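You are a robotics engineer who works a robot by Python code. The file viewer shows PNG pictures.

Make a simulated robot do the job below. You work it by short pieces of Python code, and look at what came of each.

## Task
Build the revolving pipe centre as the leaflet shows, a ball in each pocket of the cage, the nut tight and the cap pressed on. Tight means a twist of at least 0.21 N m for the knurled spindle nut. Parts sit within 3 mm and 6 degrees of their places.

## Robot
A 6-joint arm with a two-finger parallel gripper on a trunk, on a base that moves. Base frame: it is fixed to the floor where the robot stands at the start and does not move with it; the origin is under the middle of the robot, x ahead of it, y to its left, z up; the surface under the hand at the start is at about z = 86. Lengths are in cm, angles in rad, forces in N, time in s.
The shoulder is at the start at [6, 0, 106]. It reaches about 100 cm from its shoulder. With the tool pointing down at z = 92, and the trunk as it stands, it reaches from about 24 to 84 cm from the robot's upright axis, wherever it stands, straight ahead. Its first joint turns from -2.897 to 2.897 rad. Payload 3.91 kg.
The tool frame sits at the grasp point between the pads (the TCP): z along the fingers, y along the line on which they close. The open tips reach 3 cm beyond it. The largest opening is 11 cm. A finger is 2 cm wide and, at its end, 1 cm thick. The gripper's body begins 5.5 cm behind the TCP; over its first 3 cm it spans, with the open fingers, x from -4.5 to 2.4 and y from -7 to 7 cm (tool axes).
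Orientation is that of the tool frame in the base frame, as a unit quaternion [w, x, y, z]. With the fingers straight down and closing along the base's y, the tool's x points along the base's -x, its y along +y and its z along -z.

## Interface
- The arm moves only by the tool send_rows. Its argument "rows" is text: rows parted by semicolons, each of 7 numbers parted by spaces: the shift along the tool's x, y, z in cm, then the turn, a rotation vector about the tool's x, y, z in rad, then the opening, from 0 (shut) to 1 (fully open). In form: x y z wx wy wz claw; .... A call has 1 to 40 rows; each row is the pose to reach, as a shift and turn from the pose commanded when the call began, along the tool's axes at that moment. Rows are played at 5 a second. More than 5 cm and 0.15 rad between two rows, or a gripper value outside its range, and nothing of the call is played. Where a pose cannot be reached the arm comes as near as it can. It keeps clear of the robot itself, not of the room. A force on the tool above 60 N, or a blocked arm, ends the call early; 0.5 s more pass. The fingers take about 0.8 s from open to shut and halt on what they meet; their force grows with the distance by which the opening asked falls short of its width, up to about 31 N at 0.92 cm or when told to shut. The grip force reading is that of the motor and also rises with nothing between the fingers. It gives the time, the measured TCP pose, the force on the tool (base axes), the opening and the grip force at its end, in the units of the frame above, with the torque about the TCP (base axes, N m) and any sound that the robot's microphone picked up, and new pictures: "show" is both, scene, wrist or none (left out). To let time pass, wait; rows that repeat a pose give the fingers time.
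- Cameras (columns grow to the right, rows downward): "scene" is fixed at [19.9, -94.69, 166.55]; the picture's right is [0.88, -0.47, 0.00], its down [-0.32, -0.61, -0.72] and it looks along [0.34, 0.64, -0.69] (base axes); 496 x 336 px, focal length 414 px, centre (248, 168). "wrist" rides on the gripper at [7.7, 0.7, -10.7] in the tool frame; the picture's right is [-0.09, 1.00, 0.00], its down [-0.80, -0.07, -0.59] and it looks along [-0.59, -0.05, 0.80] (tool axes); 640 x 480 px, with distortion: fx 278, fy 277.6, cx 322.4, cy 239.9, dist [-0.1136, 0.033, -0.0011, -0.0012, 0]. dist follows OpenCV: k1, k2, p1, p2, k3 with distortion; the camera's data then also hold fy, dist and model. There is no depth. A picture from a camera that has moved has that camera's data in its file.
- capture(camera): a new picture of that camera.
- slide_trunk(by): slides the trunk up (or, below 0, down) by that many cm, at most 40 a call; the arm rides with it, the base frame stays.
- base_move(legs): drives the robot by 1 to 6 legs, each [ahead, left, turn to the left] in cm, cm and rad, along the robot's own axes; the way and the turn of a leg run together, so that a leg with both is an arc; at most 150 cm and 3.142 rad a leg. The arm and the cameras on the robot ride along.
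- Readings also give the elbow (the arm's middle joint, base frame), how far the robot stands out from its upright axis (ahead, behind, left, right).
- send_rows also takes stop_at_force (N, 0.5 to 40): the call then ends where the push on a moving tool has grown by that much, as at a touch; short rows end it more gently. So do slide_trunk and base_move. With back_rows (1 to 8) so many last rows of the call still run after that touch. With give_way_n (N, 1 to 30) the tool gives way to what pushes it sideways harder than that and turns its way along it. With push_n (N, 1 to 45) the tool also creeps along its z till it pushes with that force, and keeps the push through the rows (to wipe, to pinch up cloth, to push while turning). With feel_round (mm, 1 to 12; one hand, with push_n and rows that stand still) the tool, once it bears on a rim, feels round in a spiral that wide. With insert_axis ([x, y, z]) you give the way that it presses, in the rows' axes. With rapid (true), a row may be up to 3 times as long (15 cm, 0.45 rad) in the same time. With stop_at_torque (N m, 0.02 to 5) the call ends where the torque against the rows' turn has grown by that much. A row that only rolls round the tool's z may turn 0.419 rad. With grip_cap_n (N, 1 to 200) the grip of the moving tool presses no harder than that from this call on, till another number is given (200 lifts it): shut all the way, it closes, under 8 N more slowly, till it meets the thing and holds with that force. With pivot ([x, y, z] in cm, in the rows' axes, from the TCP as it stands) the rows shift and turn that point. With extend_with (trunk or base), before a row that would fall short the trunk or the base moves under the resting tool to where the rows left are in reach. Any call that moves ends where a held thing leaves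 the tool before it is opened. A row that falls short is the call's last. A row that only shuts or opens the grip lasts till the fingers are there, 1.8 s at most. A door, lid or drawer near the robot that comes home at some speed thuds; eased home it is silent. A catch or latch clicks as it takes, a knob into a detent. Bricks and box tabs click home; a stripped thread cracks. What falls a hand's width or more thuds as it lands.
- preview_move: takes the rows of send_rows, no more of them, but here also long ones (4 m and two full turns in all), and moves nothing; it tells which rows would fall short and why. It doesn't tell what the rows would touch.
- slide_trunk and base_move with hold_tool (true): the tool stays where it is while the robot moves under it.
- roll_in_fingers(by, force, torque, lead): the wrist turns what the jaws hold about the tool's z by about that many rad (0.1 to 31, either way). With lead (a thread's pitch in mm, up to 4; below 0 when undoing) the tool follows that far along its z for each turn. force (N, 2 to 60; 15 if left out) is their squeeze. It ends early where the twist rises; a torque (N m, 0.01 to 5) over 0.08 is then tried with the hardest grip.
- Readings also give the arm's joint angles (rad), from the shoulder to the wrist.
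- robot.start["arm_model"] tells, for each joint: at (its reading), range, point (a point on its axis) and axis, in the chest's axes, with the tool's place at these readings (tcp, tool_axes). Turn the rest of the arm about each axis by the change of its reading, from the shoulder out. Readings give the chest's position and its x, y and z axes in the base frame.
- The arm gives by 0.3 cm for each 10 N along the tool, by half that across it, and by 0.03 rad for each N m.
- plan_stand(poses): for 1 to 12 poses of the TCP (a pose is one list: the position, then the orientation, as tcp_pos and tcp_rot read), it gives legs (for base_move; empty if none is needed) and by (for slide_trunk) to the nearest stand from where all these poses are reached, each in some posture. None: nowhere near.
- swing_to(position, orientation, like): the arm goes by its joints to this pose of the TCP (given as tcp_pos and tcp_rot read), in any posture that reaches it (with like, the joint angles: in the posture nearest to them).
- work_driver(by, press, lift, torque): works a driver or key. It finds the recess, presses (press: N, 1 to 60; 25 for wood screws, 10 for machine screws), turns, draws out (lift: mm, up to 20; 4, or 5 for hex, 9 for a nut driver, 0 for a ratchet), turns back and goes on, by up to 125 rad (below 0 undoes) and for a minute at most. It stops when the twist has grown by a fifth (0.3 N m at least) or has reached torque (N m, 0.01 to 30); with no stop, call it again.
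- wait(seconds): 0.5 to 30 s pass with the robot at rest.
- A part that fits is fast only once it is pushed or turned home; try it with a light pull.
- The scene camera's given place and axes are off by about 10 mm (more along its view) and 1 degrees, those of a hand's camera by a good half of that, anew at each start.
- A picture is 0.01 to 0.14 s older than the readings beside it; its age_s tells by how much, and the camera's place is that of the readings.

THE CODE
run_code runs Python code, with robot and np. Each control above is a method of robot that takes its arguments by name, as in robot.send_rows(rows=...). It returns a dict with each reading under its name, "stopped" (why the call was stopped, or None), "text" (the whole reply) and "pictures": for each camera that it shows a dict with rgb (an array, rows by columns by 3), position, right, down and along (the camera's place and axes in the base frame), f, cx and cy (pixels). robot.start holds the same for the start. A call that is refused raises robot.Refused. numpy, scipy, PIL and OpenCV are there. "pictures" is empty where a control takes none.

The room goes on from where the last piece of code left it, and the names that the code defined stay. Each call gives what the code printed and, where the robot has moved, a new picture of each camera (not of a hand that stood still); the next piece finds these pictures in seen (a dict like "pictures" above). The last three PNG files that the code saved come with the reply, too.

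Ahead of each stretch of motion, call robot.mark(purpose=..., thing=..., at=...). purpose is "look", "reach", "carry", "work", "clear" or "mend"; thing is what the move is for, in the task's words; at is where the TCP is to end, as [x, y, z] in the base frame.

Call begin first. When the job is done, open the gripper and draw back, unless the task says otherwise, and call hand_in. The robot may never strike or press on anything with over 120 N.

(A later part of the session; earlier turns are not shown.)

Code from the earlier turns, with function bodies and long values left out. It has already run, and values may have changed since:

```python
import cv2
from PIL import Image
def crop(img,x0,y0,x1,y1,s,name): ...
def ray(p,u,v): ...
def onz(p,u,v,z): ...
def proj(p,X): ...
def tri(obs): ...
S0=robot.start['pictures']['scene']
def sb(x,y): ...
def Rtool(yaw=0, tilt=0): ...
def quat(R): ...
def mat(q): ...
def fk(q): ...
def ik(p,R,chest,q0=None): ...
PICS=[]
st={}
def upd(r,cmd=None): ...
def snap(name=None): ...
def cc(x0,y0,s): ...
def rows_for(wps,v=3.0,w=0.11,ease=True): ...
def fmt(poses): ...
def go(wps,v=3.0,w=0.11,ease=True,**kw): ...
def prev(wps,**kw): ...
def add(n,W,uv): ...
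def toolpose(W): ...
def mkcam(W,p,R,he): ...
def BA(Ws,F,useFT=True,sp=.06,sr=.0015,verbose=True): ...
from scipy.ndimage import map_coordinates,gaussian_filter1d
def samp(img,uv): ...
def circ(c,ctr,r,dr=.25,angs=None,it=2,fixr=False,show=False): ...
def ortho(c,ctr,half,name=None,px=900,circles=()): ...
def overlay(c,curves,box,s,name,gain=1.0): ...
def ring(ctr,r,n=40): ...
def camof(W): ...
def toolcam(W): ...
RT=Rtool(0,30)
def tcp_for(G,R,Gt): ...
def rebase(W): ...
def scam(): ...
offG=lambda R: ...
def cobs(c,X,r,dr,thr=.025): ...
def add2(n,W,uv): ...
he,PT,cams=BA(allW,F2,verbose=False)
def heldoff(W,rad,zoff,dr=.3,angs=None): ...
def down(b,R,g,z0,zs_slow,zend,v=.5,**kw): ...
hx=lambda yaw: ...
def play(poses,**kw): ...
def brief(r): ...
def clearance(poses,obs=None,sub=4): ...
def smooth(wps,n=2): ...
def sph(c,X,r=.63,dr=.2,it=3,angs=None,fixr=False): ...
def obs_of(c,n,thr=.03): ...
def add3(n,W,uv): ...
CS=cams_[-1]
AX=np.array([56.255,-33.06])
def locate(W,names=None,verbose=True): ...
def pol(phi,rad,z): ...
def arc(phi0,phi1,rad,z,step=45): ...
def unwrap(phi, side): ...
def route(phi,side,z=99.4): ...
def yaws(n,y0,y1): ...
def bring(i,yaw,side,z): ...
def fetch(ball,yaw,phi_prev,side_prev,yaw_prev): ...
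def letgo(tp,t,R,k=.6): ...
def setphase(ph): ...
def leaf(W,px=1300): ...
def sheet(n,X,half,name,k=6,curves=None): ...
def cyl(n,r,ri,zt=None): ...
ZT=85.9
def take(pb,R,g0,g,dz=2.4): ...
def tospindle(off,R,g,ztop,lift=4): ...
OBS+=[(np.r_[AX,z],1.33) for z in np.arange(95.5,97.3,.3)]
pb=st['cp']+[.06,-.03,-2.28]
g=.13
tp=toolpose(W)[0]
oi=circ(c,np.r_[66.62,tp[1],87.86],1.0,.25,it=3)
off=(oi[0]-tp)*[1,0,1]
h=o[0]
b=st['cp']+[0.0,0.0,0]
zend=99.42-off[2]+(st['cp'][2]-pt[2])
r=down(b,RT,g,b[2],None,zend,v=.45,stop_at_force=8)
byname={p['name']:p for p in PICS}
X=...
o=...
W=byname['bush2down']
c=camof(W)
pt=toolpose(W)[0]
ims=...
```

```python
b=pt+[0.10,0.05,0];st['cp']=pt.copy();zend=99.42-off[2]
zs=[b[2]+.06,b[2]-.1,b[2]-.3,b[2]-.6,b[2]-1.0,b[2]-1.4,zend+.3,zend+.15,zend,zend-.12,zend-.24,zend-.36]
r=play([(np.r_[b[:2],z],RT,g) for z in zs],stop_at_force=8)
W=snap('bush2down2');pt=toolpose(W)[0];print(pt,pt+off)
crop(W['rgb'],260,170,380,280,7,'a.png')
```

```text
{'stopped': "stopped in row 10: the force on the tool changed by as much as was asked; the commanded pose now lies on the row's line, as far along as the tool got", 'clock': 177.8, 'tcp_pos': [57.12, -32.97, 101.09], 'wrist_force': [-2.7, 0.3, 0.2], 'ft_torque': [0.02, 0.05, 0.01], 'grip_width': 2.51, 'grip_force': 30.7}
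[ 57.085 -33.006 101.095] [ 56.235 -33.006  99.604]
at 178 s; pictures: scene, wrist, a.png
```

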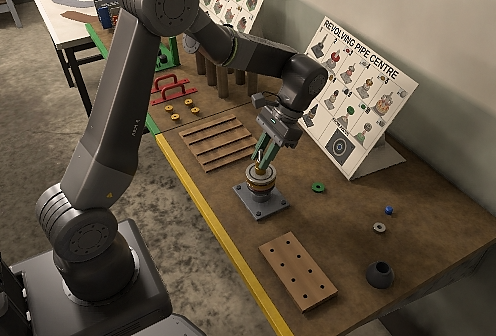

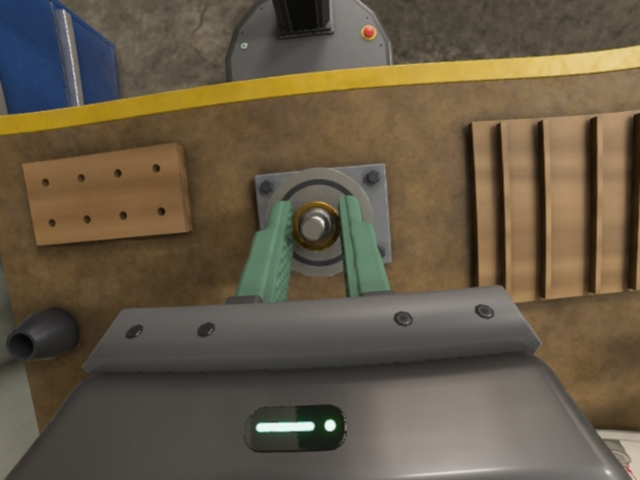

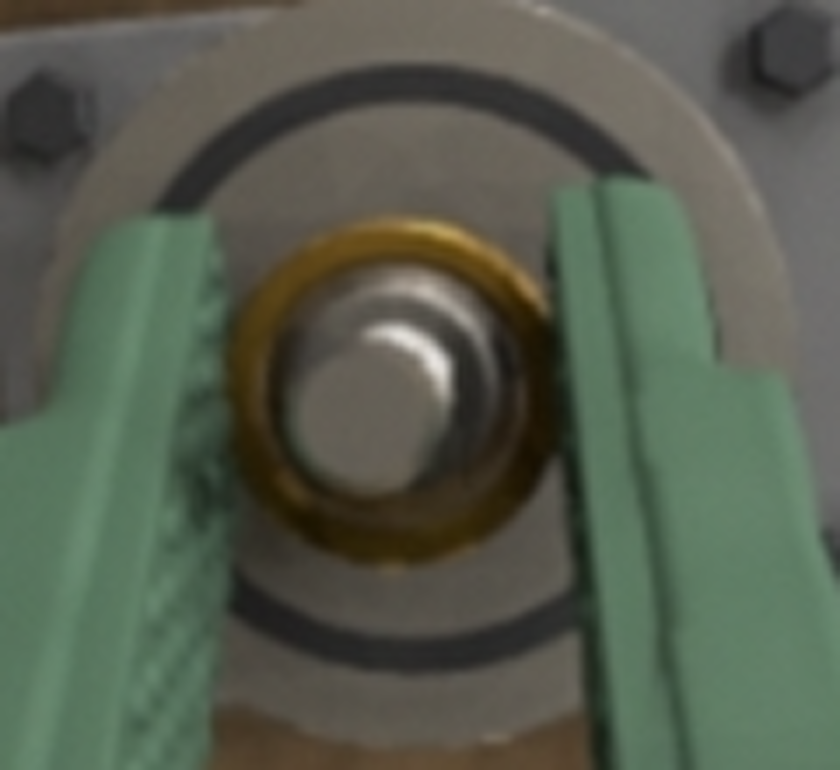

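```python
st['cp']=st['cp']*.5+pt*.5;p0=st['cp'].copy()
robot.mark(purpose='clear',thing='bush',at=(p0+[4.8,0,2.5]).tolist())
r=play([(p0,RT,.34)])
PT['cone']=np.array([66.93,-66.27,89.95])
Gk=np.array([-.5,0,2.62])
pk=np.r_[PT['cone'][:2],86.8]-RT@Gk;print(pk,'corner z',(pk+RT@np.array([-1,0,3]))[2])
wp=[(p0+[1.5,0,1.2],RT,.35),(p0+[6,-.3,1.8],RT,.38),([66,-50,101],RT,.55),(pk+[0,.3,8],RT,.66),(pk+[0,0,4.0],RT,.68)]
OBS+=[(np.r_[AX,z],1.33) for z in np.arange(97.3,99.4,.3)]
rows=rows_for(smooth(wp),2.8,.13);cl=clearance(rows[1:]);print(len(rows),cl);print(robot.preview_move(rows=fmt(rows))['text'])
robot.mark(purpose='reach',thing='cone',at=pk.tolist())
r=play(rows)
W=snap('conehover');c=camof(W);pt=toolpose(W)[0];print(pt,st['cp'])
o=circ(c,PT['cone'],1.37,.25,it=3);print(o,o[0]-pt,circ(c,np.r_[o[0][:2],87.2],2.87,.2))
ortho(c,PT['cone'],3.2,'a.png',px=700,circles=[(*o[0][:2],o[1])]);
```

```text
{'stopped': None, 'clock': 178.6, 'tcp_pos': [57.23, -33.08, 101.06], 'wrist_force': [0.5, 1.0, -0.3], 'ft_torque': [-0.06, 0.01, 0.0], 'grip_width': 3.71, 'grip_force': 0.0}
  >> mean force: [-1.63, -0.38, 1.03]
[ 67.807 -66.27   89.319] corner z 86.22091034656191
17 (0.56, 'tip1', 0)
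every row is in reach
{'stopped': None, 'clock': 183.1, 'tcp_pos': [68.07, -66.01, 93.21], 'wrist_force': [-0.6, 0.0, -0.1], 'ft_torque': [-0.02, -0.05, 0.02], 'grip_width': 7.47, 'grip_force': 0.1}
[ 68.066 -66.02   93.159] [ 67.807 -66.27   93.319]
(array([ 66.965, -66.267,  89.95 ]), 1.336, 0.023, 68) [-1.101 -0.247 -3.209] (array([ 66.981, -66.279,  87.2  ]), 2.949, 0.011, 71)
at 183 s; pictures: scene, wrist, a.png
```

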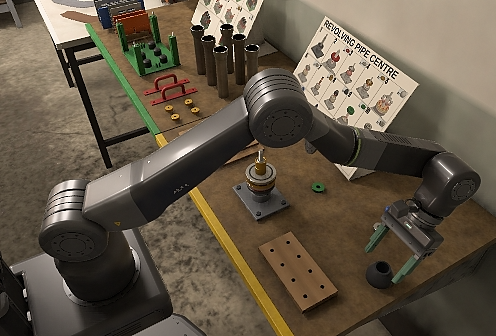

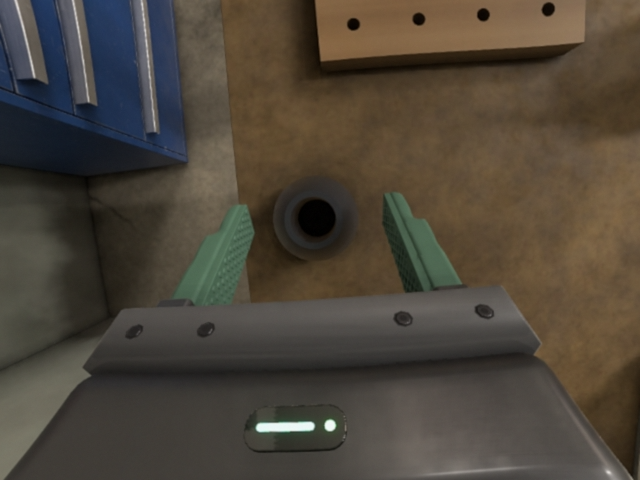

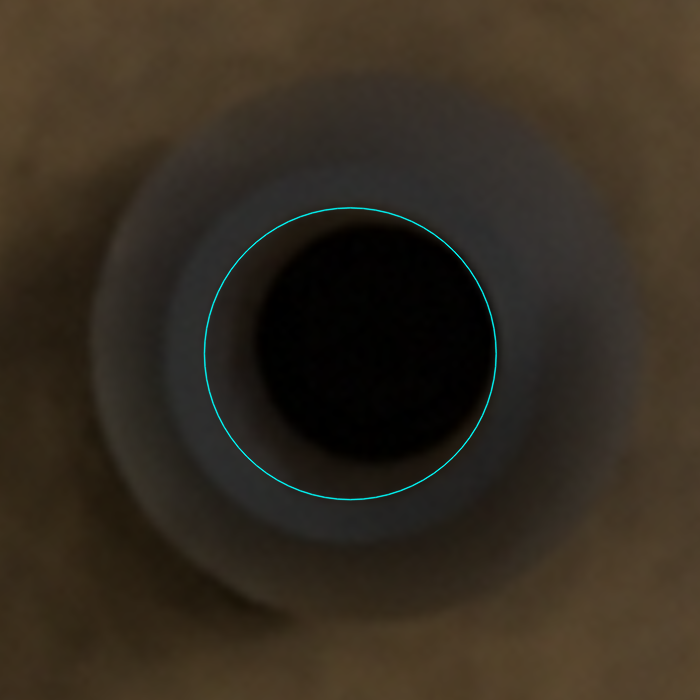

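```python
st['cp']=st['cp']+[.17,.18,-.14];pk=np.array([67.85,-66.27,89.3]);g=.42
r=play([(pk+[0,0,3.0],RT,.68),(pk+[0,0,1.6],RT,.67),(pk+[0,0,.6],RT,.66),(pk+[0,0,.1],RT,.64),(pk,RT,.62),(pk,RT,g)]);assert 5.5<r['grip_width']<6.1
W=snap('coneheld');tp=toolpose(W)[0];c=camof(W)
ob=circ(c,np.r_[66.97,tp[1],87.2],2.95,.2,angs=np.r_[-50:55:4,130:235:4],it=3);ot=circ(c,np.r_[66.97,tp[1],89.95],1.36,.12,it=3);print(tp,ob,ot)
off=(ob[0]-tp)*[1,0,0]+[0,0,89.95-tp[2]];print(off)
robot.mark(purpose='carry',thing='cone',at=(np.r_[AX,99.45]-off).tolist())
r=tospindle(off,RT,g,105.4,lift=5)
W=snap('conehover2');c=camof(W);pt=toolpose(W)[0];print(pt,st['cp'])
h=pt+off
print('foot',circ(c,h-[0,0,2.75],2.95,.2,angs=np.r_[-50:55:4,130:235:4],it=3),'top bore',circ(c,h,1.36,.12,it=3),'bottom bore',circ(c,h-[0,0,4.05],1.36,.12,it=3))
print('stud',circ(c,np.r_[AX,102.5],.46,.2,it=3),'shoulder',circ(c,np.r_[AX,99.5],1.0,.15,it=3))
im=ortho(c,np.r_[AX,99.5],2.4,None,circles=[(*AX,1.0),(*AX,1.32)]);Image.fromarray(np.clip(im*1.8,0,255).astype(np.uint8)).save('a.png')
```

```text
{'stopped': None, 'clock': 185.1, 'tcp_pos': [68.06, -66.29, 89.31], 'wrist_force': [-0.4, 0.5, 0.5], 'ft_torque': [-0.08, -0.09, 0.04], 'grip_width': 5.74, 'grip_force': 30.8}
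[ 67.993 -66.242  89.325] (array([ 67.063, -66.276,  87.2  ]), 2.966, 0.011, 53) (array([ 67.043, -66.24 ,  89.95 ]), 1.35, 0.011, 70)
[-0.93   0.     0.625]
{'stopped': None, 'clock': 190.1, 'tcp_pos': [57.06, -33.32, 105.02], 'wrist_force': [0.0, -1.2, -3.6], 'ft_torque': [-0.01, -0.06, -0.02], 'grip_width': 5.74, 'grip_force': 30.7}
[ 57.066 -33.327 104.972] [ 57.185 -33.06  104.775]
foot (array([ 56.151, -33.362, 102.847]), 2.962, 0.011, 54) top bore (array([ 56.215, -33.424, 105.597]), 1.24, 0.024, 68) bottom bore (array([ 56.132, -33.351, 101.547]), 1.392, 0.006, 71)
stud (array([ 56.201, -33.051, 102.5  ]), 0.453, 0.012, 69) shoulder (array([ 56.305, -33.141,  99.5  ]), 1.044, 0.021, 67)
at 190 s; pictures: scene, wrist, a.png
```

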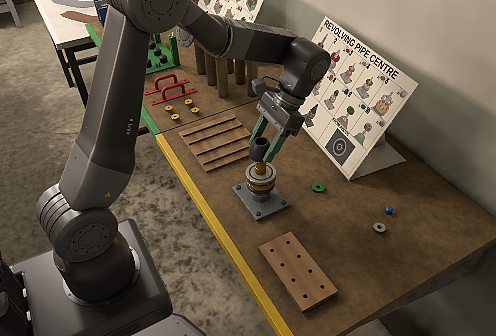

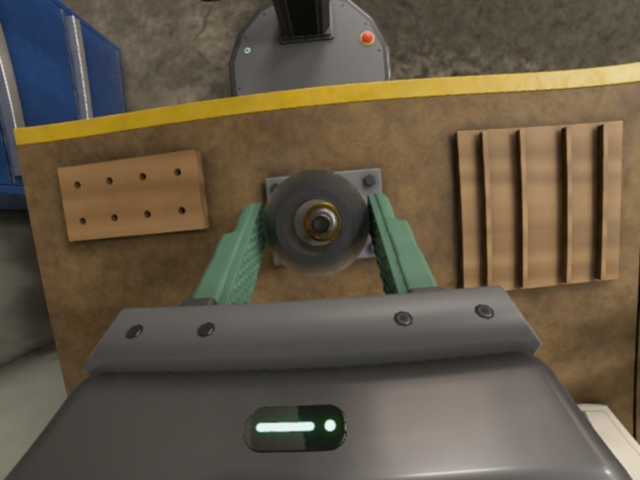

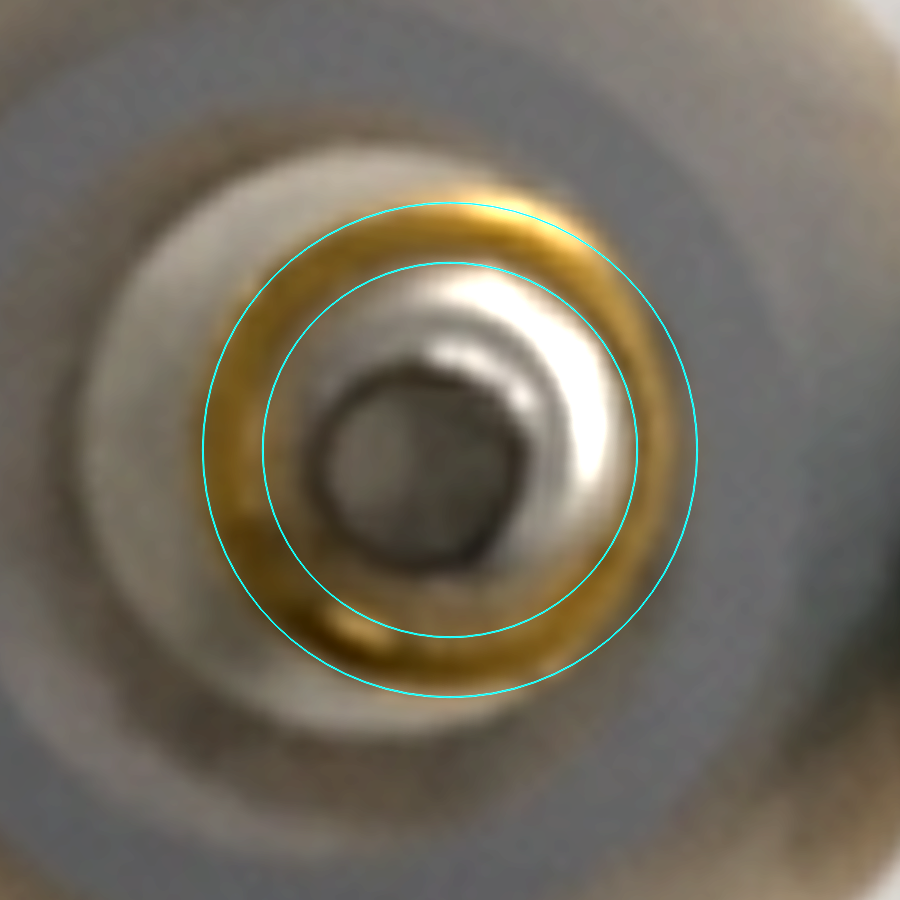

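```python
t=st['cp']+[.08,.24,-1.6]
r=play([(t+[0,0,1.1],RT,g),(t+[0,0,.4],RT,g),(t,RT,g)])
W=snap('conehover3');c=camof(W);pt=toolpose(W)[0];print(pt,st['cp'])
h=pt+off
print('foot',circ(c,h-[0,0,2.75],2.95,.2,angs=np.r_[-50:55:4,130:235:4],it=3),'bottom bore',circ(c,h-[0,0,4.05],1.39,.12,it=3))
print('stud',circ(c,np.r_[AX,102.5],.46,.2,it=3),'shoulder',circ(c,np.r_[AX,99.5],1.0,.15,it=3))
print('race rim',circ(c,np.r_[AX,95.3],3.745,.2,angs=np.r_[-40:40:4,140:220:4],it=3))
im=ortho(c,np.r_[AX,99.6],2.4,None,circles=[(*AX,1.0),(*AX,1.32)]);Image.fromarray(np.clip(im*2.0,0,255).astype(np.uint8)).save('a.png')
```

```text
{'stopped': None, 'clock': 191.1, 'tcp_pos': [57.18, -32.96, 103.28], 'wrist_force': [0.3, -0.1, -3.9], 'ft_torque': [0.01, -0.04, -0.03], 'grip_width': 5.74, 'grip_force': 31.3}
[ 57.175 -33.024 103.287] [ 57.265 -32.82  103.175]
foot (array([ 56.265, -33.07 , 101.162]), 2.962, 0.011, 53) bottom bore (array([ 56.238, -33.045,  99.862]), 1.259, 0.012, 72)
stud (array([ 56.235, -33.072, 102.5  ]), 0.409, 0.001, 72) shoulder (array([ 56.27 , -33.065,  99.5  ]), 1.043, 0.008, 72)
race rim (array([ 56.257, -33.355,  95.3  ]), 3.845, 0.04, 40)
at 191 s; pictures: scene, wrist, a.png
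```

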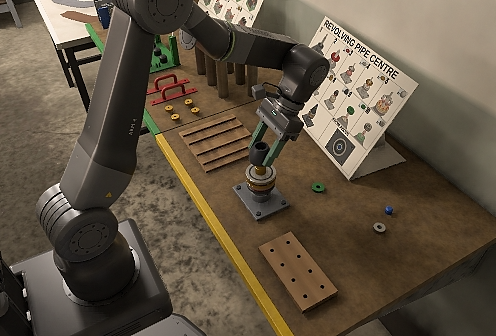

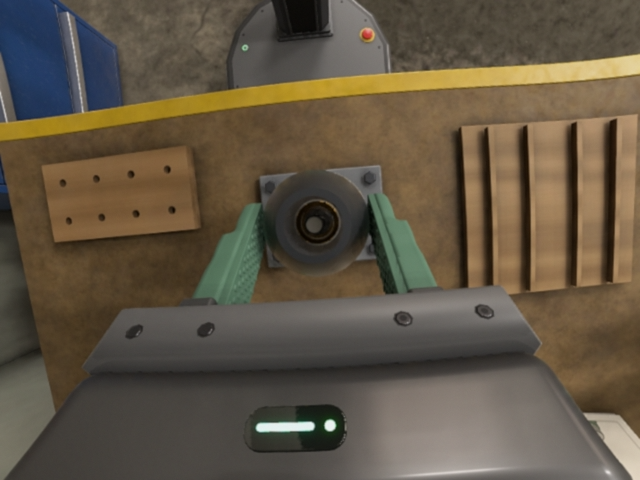

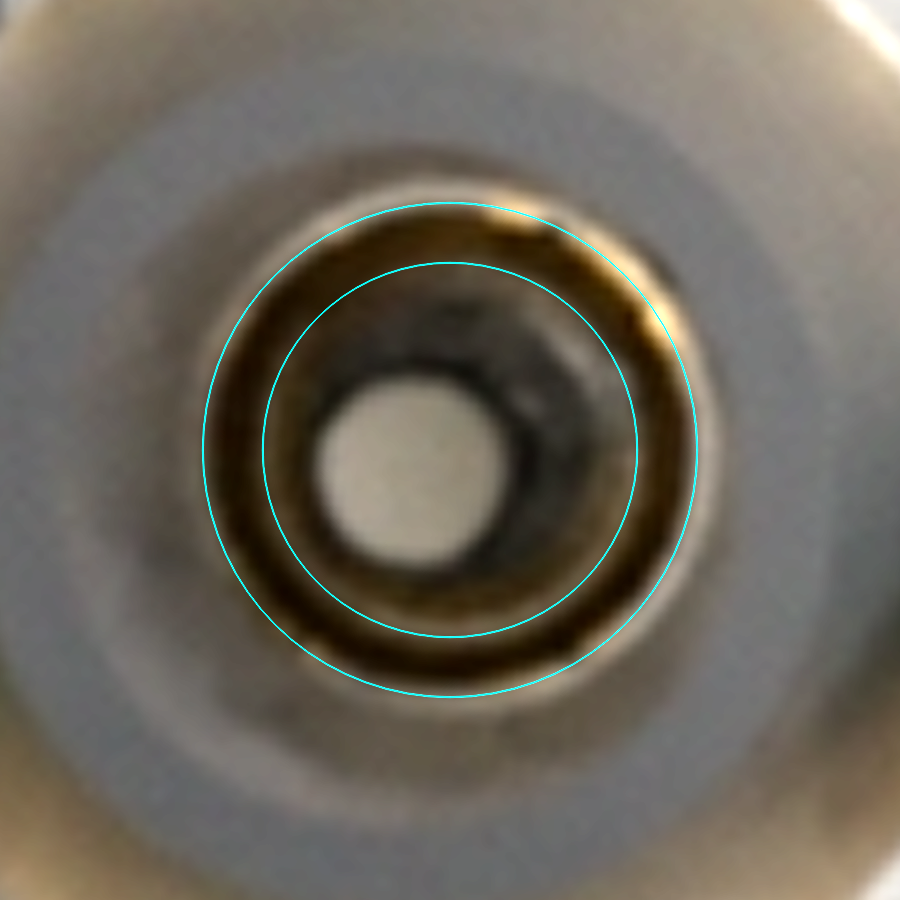

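```python
b=st['cp']+[-0.01,-0.01,0];zend=(95.42+4.05)-off[2]+(st['cp'][2]-pt[2]);print(zend)
zs=[b[2]-.2,b[2]-.45,b[2]-.75]+list(np.arange(b[2]-1.2,zend+.45,-.45))+[zend+.35,zend+.2,zend+.08,zend-.04,zend-.16,zend-.28,zend-.4]
r=play([(np.r_[b[:2],z],RT,g) for z in zs],stop_at_force=8)
W=snap('conedown');pt=toolpose(W)[0];print(pt,pt+off)
crop(W['rgb'],250,160,390,290,7,'a.png');crop(robot.capture(camera='scene')['pictures']['scene']['rgb'],230,130,300,205,10,'c.png')
```

```text
98.73326698973594
{'stopped': "stopped in row 17: the force on the tool changed by as much as was asked; the commanded pose now lies on the row's line, as far along as the tool got", 'clock': 195.2, 'tcp_pos': [57.16, -32.99, 98.87], 'wrist_force': [0.8, -1.9, -3.1], 'ft_torque': [0.0, -0.02, 0.06], 'grip_width': 5.74, 'grip_force': 30.4}
[ 57.194 -32.99   98.872] [ 56.264 -32.99   99.496]
at 195 s; pictures: scene, wrist, a.png, c.png
```

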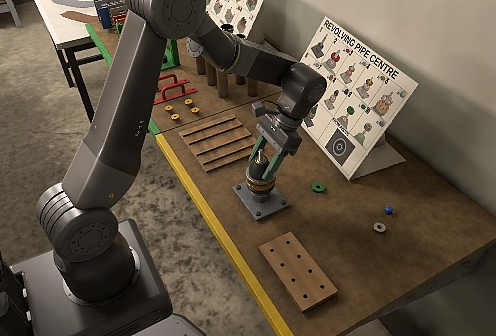

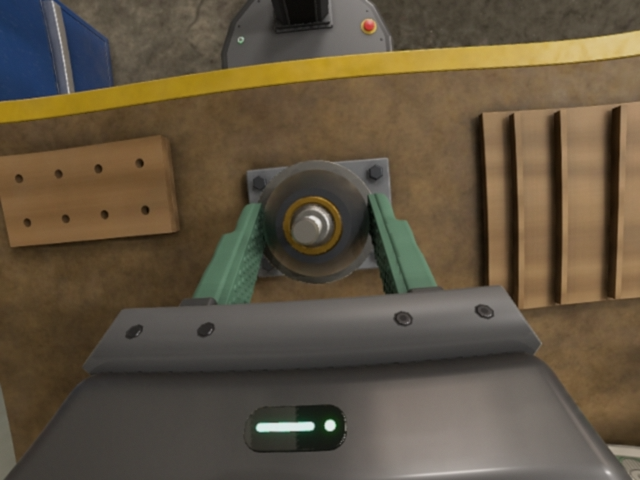

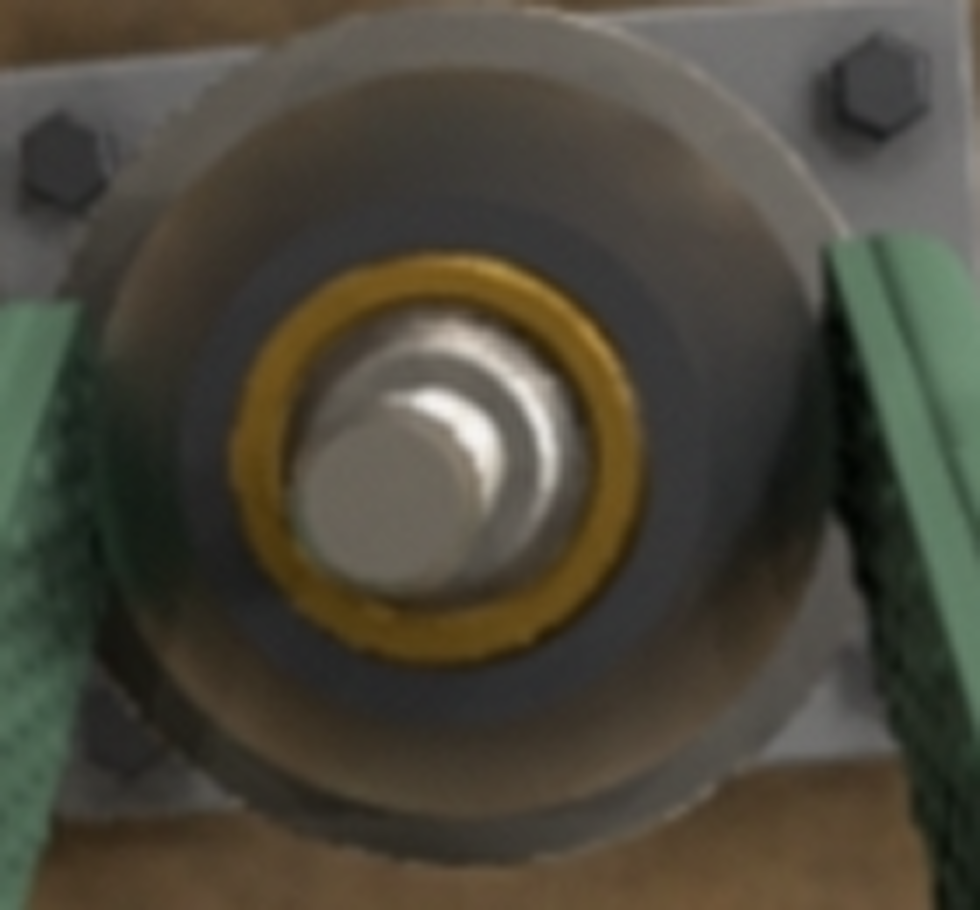

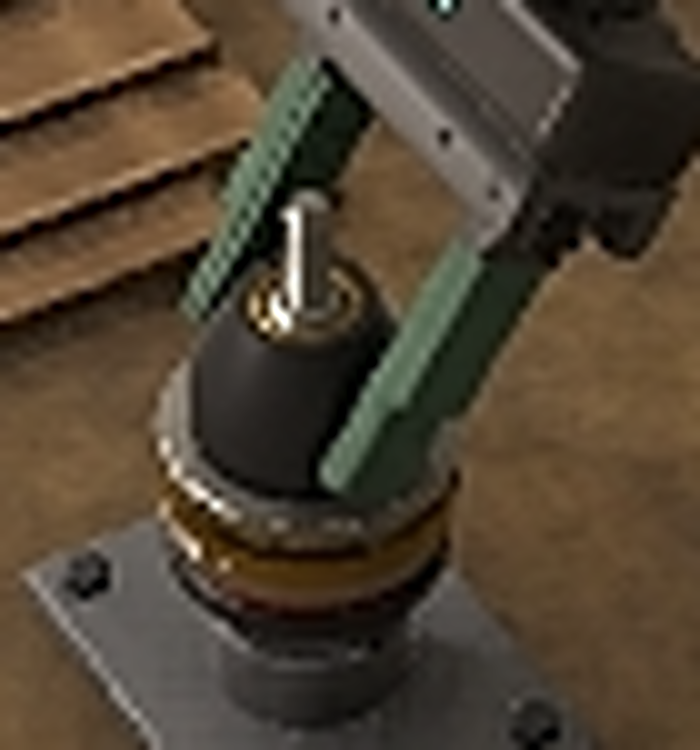

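```python
st['cp']=st['cp']*.5+pt*.5;p0=st['cp'].copy()
robot.mark(purpose='clear',thing='cone',at=(p0+[5.5,0,3]).tolist())
r=play([(p0,RT,.63)])
R22=Rtool(0,21)
PT['green']=np.array([71.17,-37.82,86.75])
corner=lambda R: R@np.array([-1,0,3.])
pg=np.r_[PT['green'][:2]+[.27,0],86.07]-corner(R22);print(pg)
OBS+=[(np.r_[AX,z],r_) for z,r_ in((96,2.9),(96.5,2.85),(97.5,2.45),(98.5,2.0),(99,1.75))]
wp=[(p0+[1.8,0,2],RT,.64),(p0+[8,-.3,2.6],Rtool(0,27),.62),(pg+[-1.5,.5,7],R22,.5),(pg+[0,0,2.0],R22,.46)]
rows=rows_for(smooth(wp),2.5,.13);cl=clearance(rows[1:]);print(len(rows),cl)
robot.mark(purpose='reach',thing='green washer',at=pg.tolist())
r=play(rows)
W=snap('greenhover');c=camof(W);pt=toolpose(W)[0];print(pt,st['cp'])
o=circ(c,PT['green'],1.68,.25,it=3);print(o,o[0]-pt,circ(c,o[0],.54,.12))
ortho(c,PT['green'],2.2,'a.png',px=700,circles=[(*o[0][:2],o[1])]);
```

```text
{'stopped': None, 'clock': 195.9, 'tcp_pos': [56.98, -32.85, 98.85], 'wrist_force': [0.4, 0.9, 0.5], 'ft_torque': [-0.01, 0.02, 0.0], 'grip_width': 6.95, 'grip_force': 0.1}
  >> mean force: [0.29, -0.51, -0.69]
[ 71.582 -37.82   89.229]
10 (0.5, 'tip-1', 0)
{'stopped': None, 'clock': 198.5, 'tcp_pos': [71.45, -37.77, 91.38], 'wrist_force': [0.0, -0.7, -0.1], 'ft_torque': [0.01, 0.03, 0.0], 'grip_width': 5.03, 'grip_force': 0.0}
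[ 71.512 -37.842  91.328] [ 71.582 -37.82   91.229]
(array([ 71.212, -37.852,  86.75 ]), 1.636, 0.013, 72) [-0.299 -0.01  -4.578] (array([ 71.178, -37.825,  86.75 ]), 0.541, 0.012, 72)
at 199 s; pictures: scene, wrist, a.png
```

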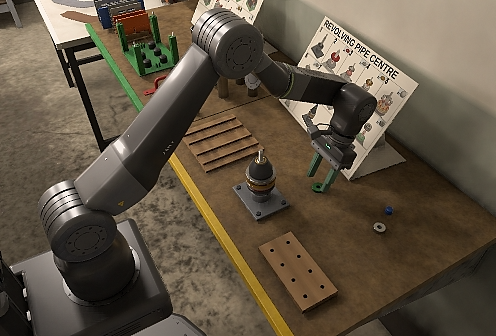

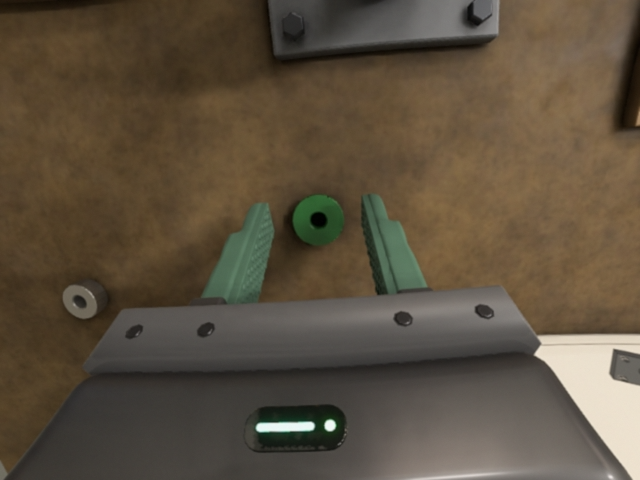

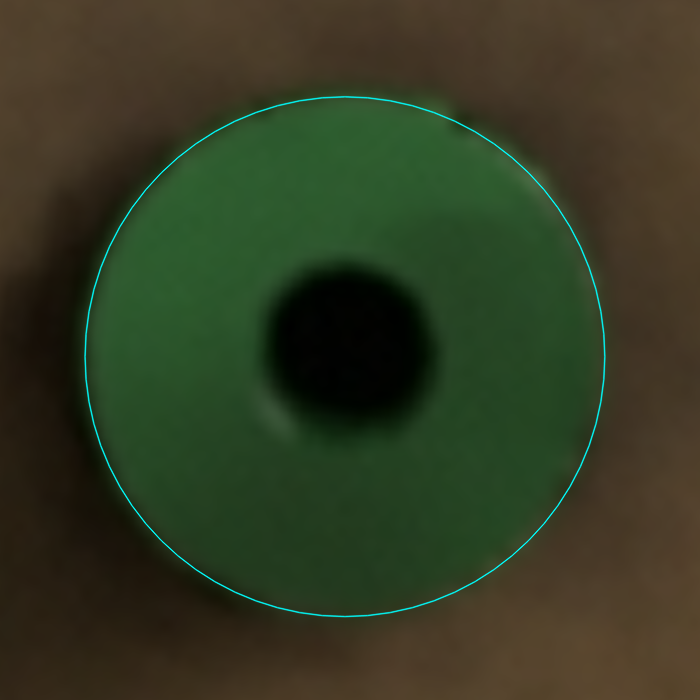

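```python
b=st['cp']+[.08,0,-2.1]
r=play([(b+[0,0,dz],R22,gg) for dz,gg in((1.6,.46),(1.1,.45),(.65,.44),(.3,.43),(.1,.42),(0,.41))],stop_at_force=4)
if r['stopped']: b=st['cp']+[0,0,.08]
W=snap();print(toolpose(W)[0])
g=.19
r=play([(b,R22,g)]);assert 3.0<r['grip_width']<3.5
W=snap('greenheld');tp=toolpose(W)[0];c=camof(W)
o=circ(c,np.r_[71.2,tp[1],86.75],1.64,.15,angs=np.r_[-55:60:4,125:240:4],it=3);oi=circ(c,o[0],.54,.12);print(tp,o,oi)
off=(o[0]+oi[0])/2-tp;print(off)
crop(W['rgb'],260,170,380,280,7,'a.png')
```

```text
{'stopped': None, 'clock': 200.8, 'tcp_pos': [71.56, -37.7, 89.21], 'wrist_force': [1.8, 0.1, 1.4], 'ft_torque': [0.0, -0.05, -0.01], 'grip_width': 4.55, 'grip_force': 0.0}
[ 71.552 -37.786  89.187]
{'stopped': None, 'clock': 201.4, 'tcp_pos': [71.57, -37.68, 89.11], 'wrist_force': [0.1, -1.1, -0.5], 'ft_torque': [-0.01, -0.02, 0.05], 'grip_width': 3.18, 'grip_force': 31.4}
  >> mean force: [-0.16, 0.34, 0.59]
[ 71.539 -37.667  89.111] (array([ 71.107, -37.678,  86.75 ]), 1.63, 0.019, 58) (array([ 71.114, -37.625,  86.75 ]), 0.558, 0.016, 69)
[-0.429  0.015 -2.361]
at 201 s; pictures: scene, wrist, a.png
```

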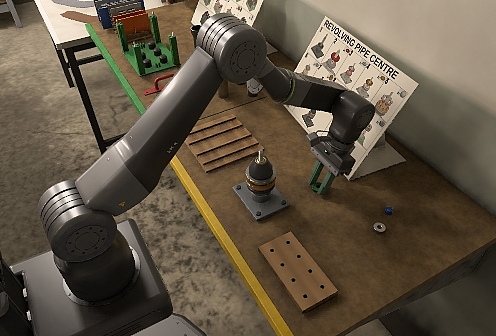

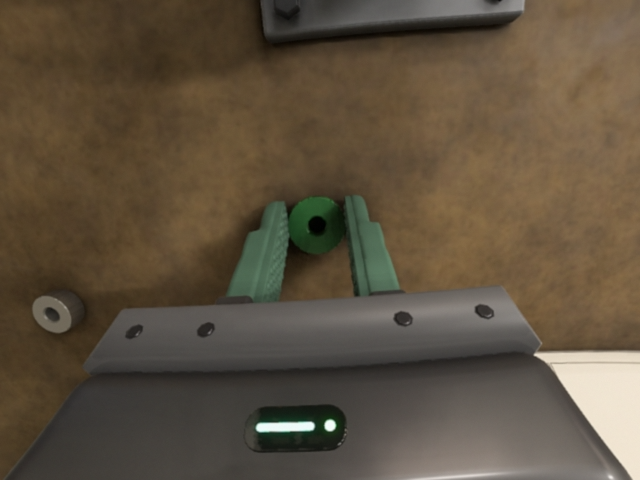

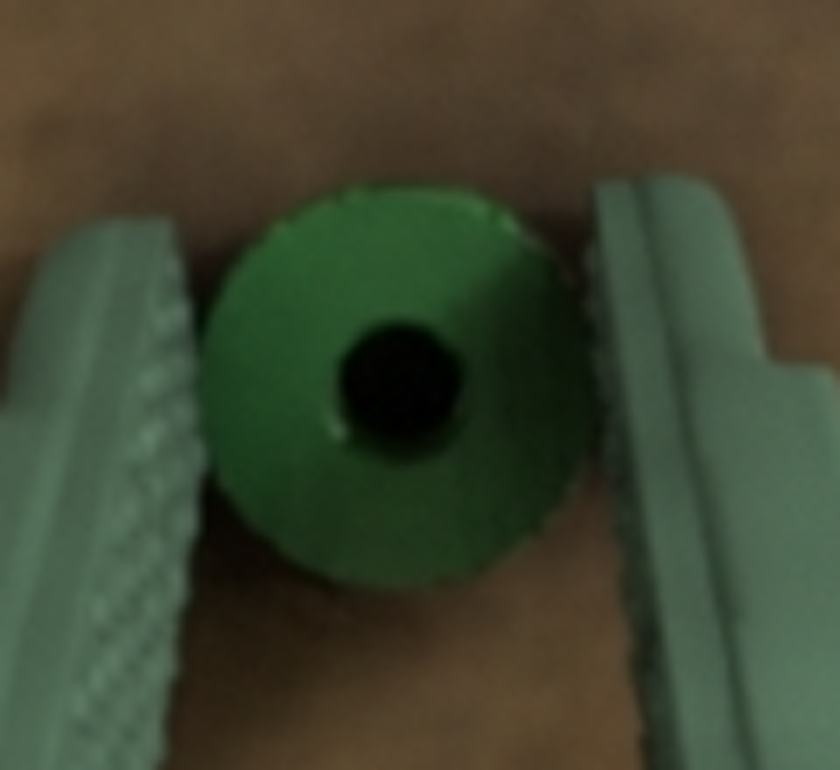

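```python
off=off*[1,0,1]
robot.mark(purpose='carry',thing='green washer',at=(np.r_[AX,100.4]-off).tolist())
p=st['cp'].copy();tgt=np.r_[AX,103.8]-off
wp=[(p+[-.5,0,6],R22,g),(tgt+[7,-2,1.8],R22,g),(tgt+[.3,0,2.0],R22,g),(tgt+[0,0,.6],R22,g)]
r=play(rows_for(smooth(wp),2.8,.12)+[(tgt+[0,0,.2],R22,g),(tgt,R22,g)])
def gmeas(name):
    W=snap(name);c=camof(W);pt=toolpose(W)[0];print(pt,st['cp'])
    h=pt+off;o=circ(c,h,1.63,.15,angs=np.r_[-55:60:4,125:240:4],it=3);print('held',o,circ(c,h,.55,.12),o[0]-pt)
    print('race rim',circ(c,np.r_[AX,95.3],3.745,.25,angs=np.r_[-30:30:3,120:245:3],it=3),'cone foot',circ(c,np.r_[AX,96.3],2.95,.25,angs=np.r_[-30:30:3,120:245:3],it=3))
    overlay(c,[ring(np.r_[AX,95.35],3.745,60),ring(np.r_[AX,102.55],.41,16),ring(np.r_[AX,99.55],1.32,30),ring(o[0],1.63,30)]+[ring(PT['bolt%d'%k],.65,12) for k in range(4)],(255,135,395,275),8,'a.png',1.5)
    return W,c,pt
W,c,pt=gmeas('greenhover2')
```

```text
{'stopped': None, 'clock': 204.5, 'tcp_pos': [56.66, -33.09, 106.22], 'wrist_force': [0.1, -0.7, -0.7], 'ft_torque': [0.02, 0.0, 0.03], 'grip_width': 3.18, 'grip_force': 31.0}
[ 56.651 -33.135 106.219] [ 56.684 -33.06  106.161]
held (array([ 56.188, -33.163, 103.858]), 1.642, 0.008, 58) (array([ 56.174, -33.137, 103.858]), 0.548, 0.014, 72) [-0.464 -0.028 -2.361]
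race rim (array([ 56.22 , -33.028,  95.3  ]), 3.64, 0.113, 60) cone foot (array([ 56.305, -33.053,  96.3  ]), 2.951, 0.014, 61)
at 205 s; pictures: scene, wrist, a.png
```

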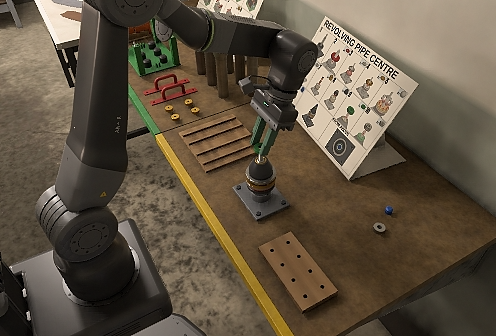

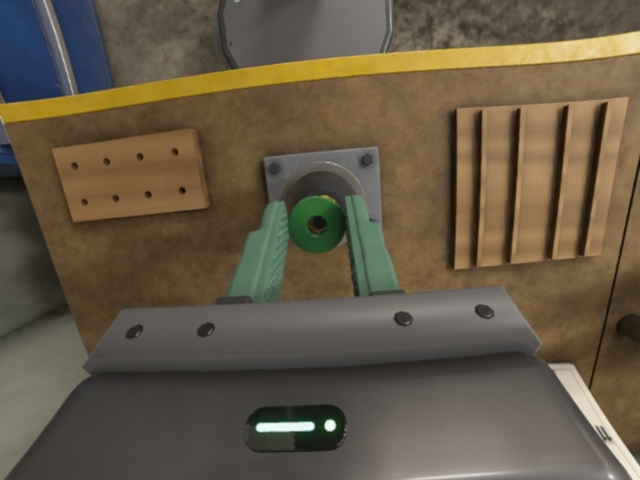

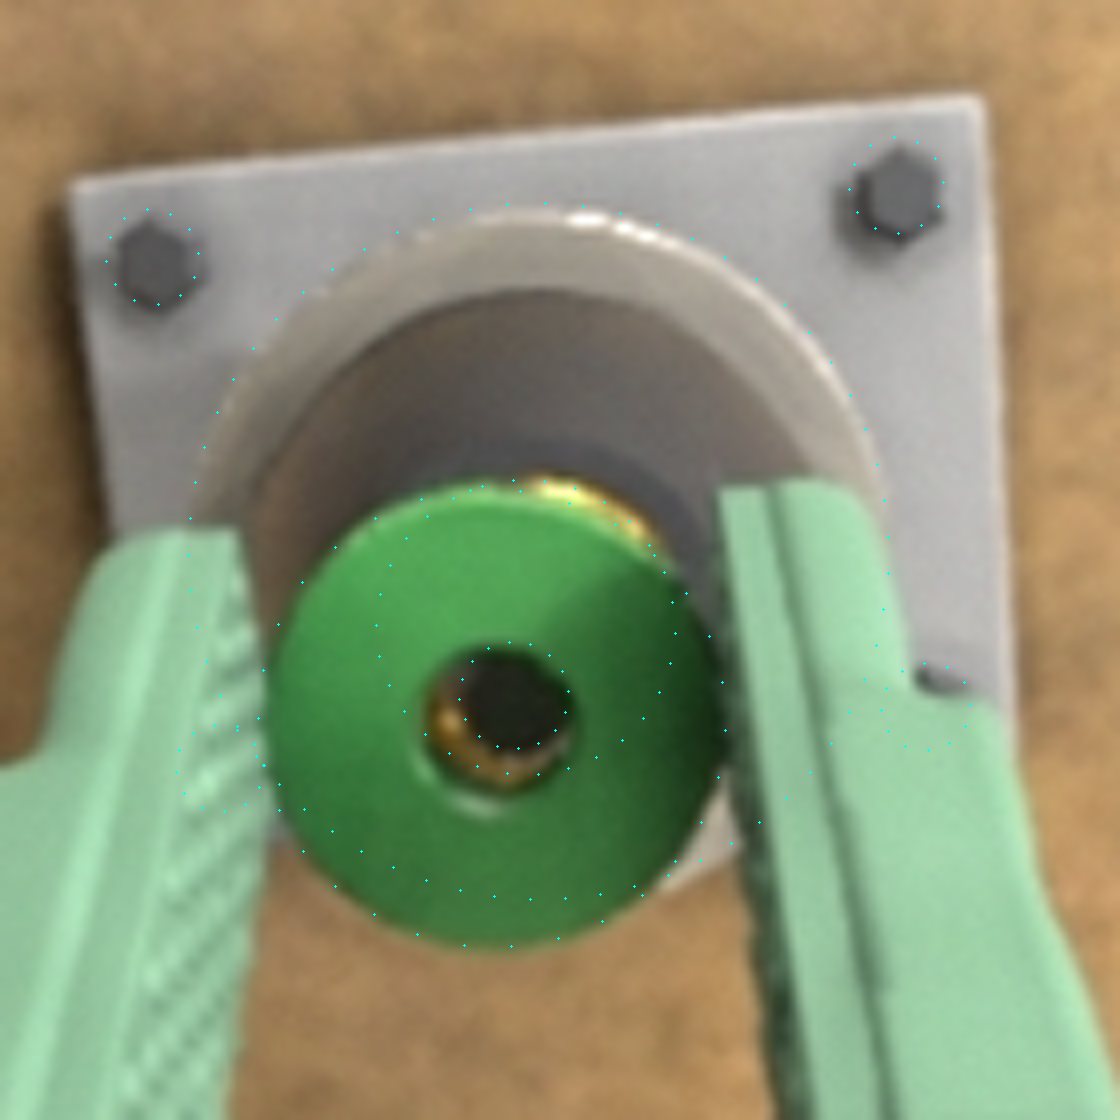

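```python
b=st['cp']+[.11,.10,0];zend=b[2]-3.46
zs=[b[2]-.08,b[2]-.2,b[2]-.35,b[2]-.5,b[2]-.7,b[2]-1.0]+list(np.arange(b[2]-1.4,zend+.45,-.42))+[zend+.35,zend+.2,zend+.08,zend-.04,zend-.16,zend-.28,zend-.4]
r=play([(np.r_[b[:2],z],R22,g) for z in zs],stop_at_force=6)
W,c,pt=gmeas('greendown')
```

```text
{'stopped': "stopped in row 17: the force on the tool changed by as much as was asked; the commanded pose now lies on the row's line, as far along as the tool got", 'clock': 208.3, 'tcp_pos': [56.59, -33.16, 102.75], 'wrist_force': [0.1, 0.8, -0.3], 'ft_torque': [0.02, 0.0, 0.01], 'grip_width': 3.18, 'grip_force': 31.3}
[ 56.557 -33.16  102.728] [ 56.794 -32.96  102.748]
held (array([ 56.088, -33.152, 100.367]), 1.652, 0.008, 58) (array([ 56.183, -33.118, 100.367]), 0.51, 0.033, 68) [-0.469  0.007 -2.361]
race rim (array([ 56.266, -33.169,  95.3  ]), 3.71, 0.016, 62) cone foot (array([ 56.132, -33.127,  96.3  ]), 2.925, 0.012, 60)
at 208 s; pictures: scene, wrist, a.png
```

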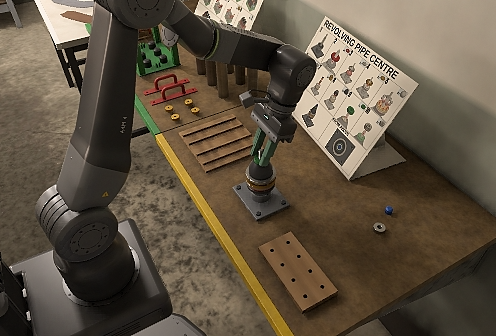

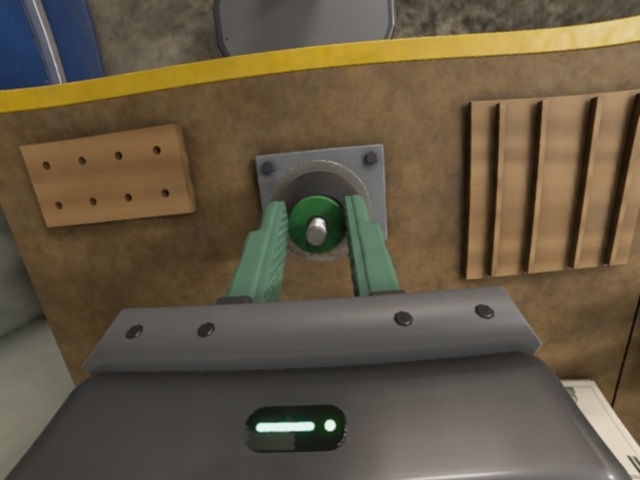

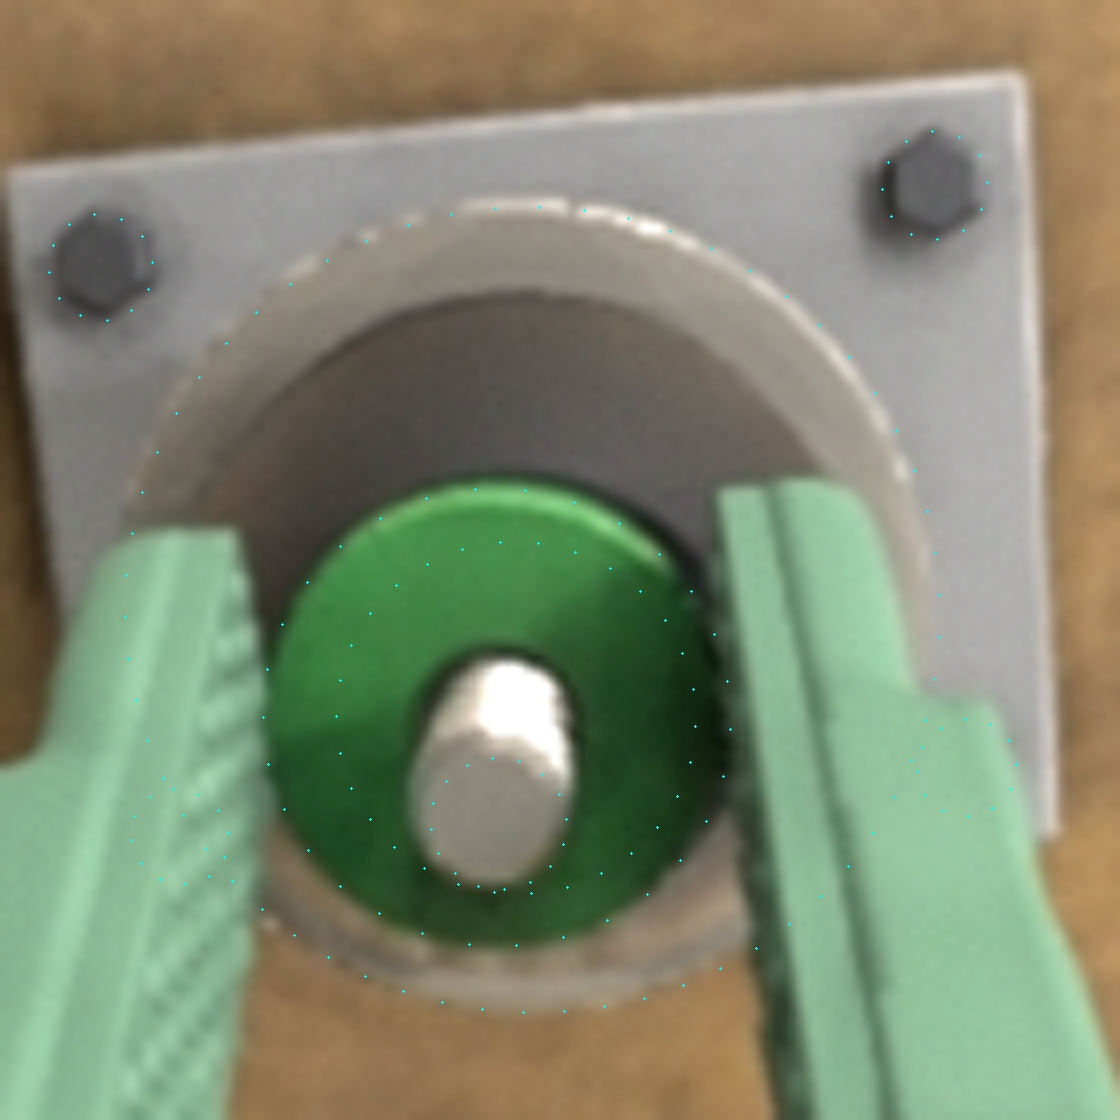

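```python
byname={p['name']:p for p in PICS}
PT['nut']=np.array([75.9,-56.25,87.1]);PT['cap']=np.array([81.55,-53.22,87.55])
def views(n,names,half,curves,name):
    out=[]
    for nm in names:
        c=camof(byname[nm]);X=PT[n]-[0,0,.6];u=proj(c,X)[0];D=np.linalg.norm(X-c['position'])
        h=int(half/D*290)+2;x0,y0=int(u[0])-h,int(u[1])-h
        cpad=dict(c,rgb=cv2.copyMakeBorder(c['rgb'],80,80,80,80,cv2.BORDER_CONSTANT),cx=c['cx']+80,cy=c['cy']+80)
        im=overlay(cpad,curves,(x0+80,y0+80,x0+80+2*h,y0+80+2*h),400/(2*h),None,1.4);im=cv2.resize(im,(400,400));cv2.putText(im,nm,(5,15),0,.5,(255,255,255));out.append(im)
    Image.fromarray(np.hstack(out)).save(name)
views('nut',['greenheld','greenhover','race1down','afterbase'],2.4,cyl('nut',1.3,.45),'a.png')
views('cap',['q5hover','race1down','afterbase'],2.2,cyl('cap',.85,.4),'b.png')
# unwrap the stud's side along z
out=[]
for nm in('q1hover','q7hover','q0hover','q2hover'):
    c=camof(byname[nm]);d=c['position'][:2]-AX;a0=np.arctan2(d[1],d[0])
    A_,Z=np.meshgrid(np.linspace(-1.3,1.3,200)+a0,np.linspace(102.8,99.3,700))
    P=np.stack([AX[0]+.48*np.cos(A_),AX[1]+.48*np.sin(A_),Z],-1);im=samp(c['rgb'],proj(c,P.reshape(-1,3)).reshape(700,200,2))
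    out.append(np.clip(im,0,255).astype(np.uint8));gI=im.mean(2);gI=gI-gaussian_filter1d(gI,30,axis=0)
    sp=(abs(np.fft.rfft(gI[120:600]*np.hanning(480)[:,None],4096,axis=0))**2).sum(1);fr=np.fft.rfftfreq(4096,3.5/699);m=(fr>2)&(fr<12);print(nm,'pitch cm',1/fr[m][sp[m].argmax()])
Image.fromarray(np.hstack(out)).save('c.png')
```

```text
q1hover pitch cm 0.476960441827195
q7hover pitch cm 0.476960441827195
q0hover pitch cm 0.2929899856938484
q2hover pitch cm 0.29723621737057077
at 208 s; pictures: a.png, b.png, c.png
```

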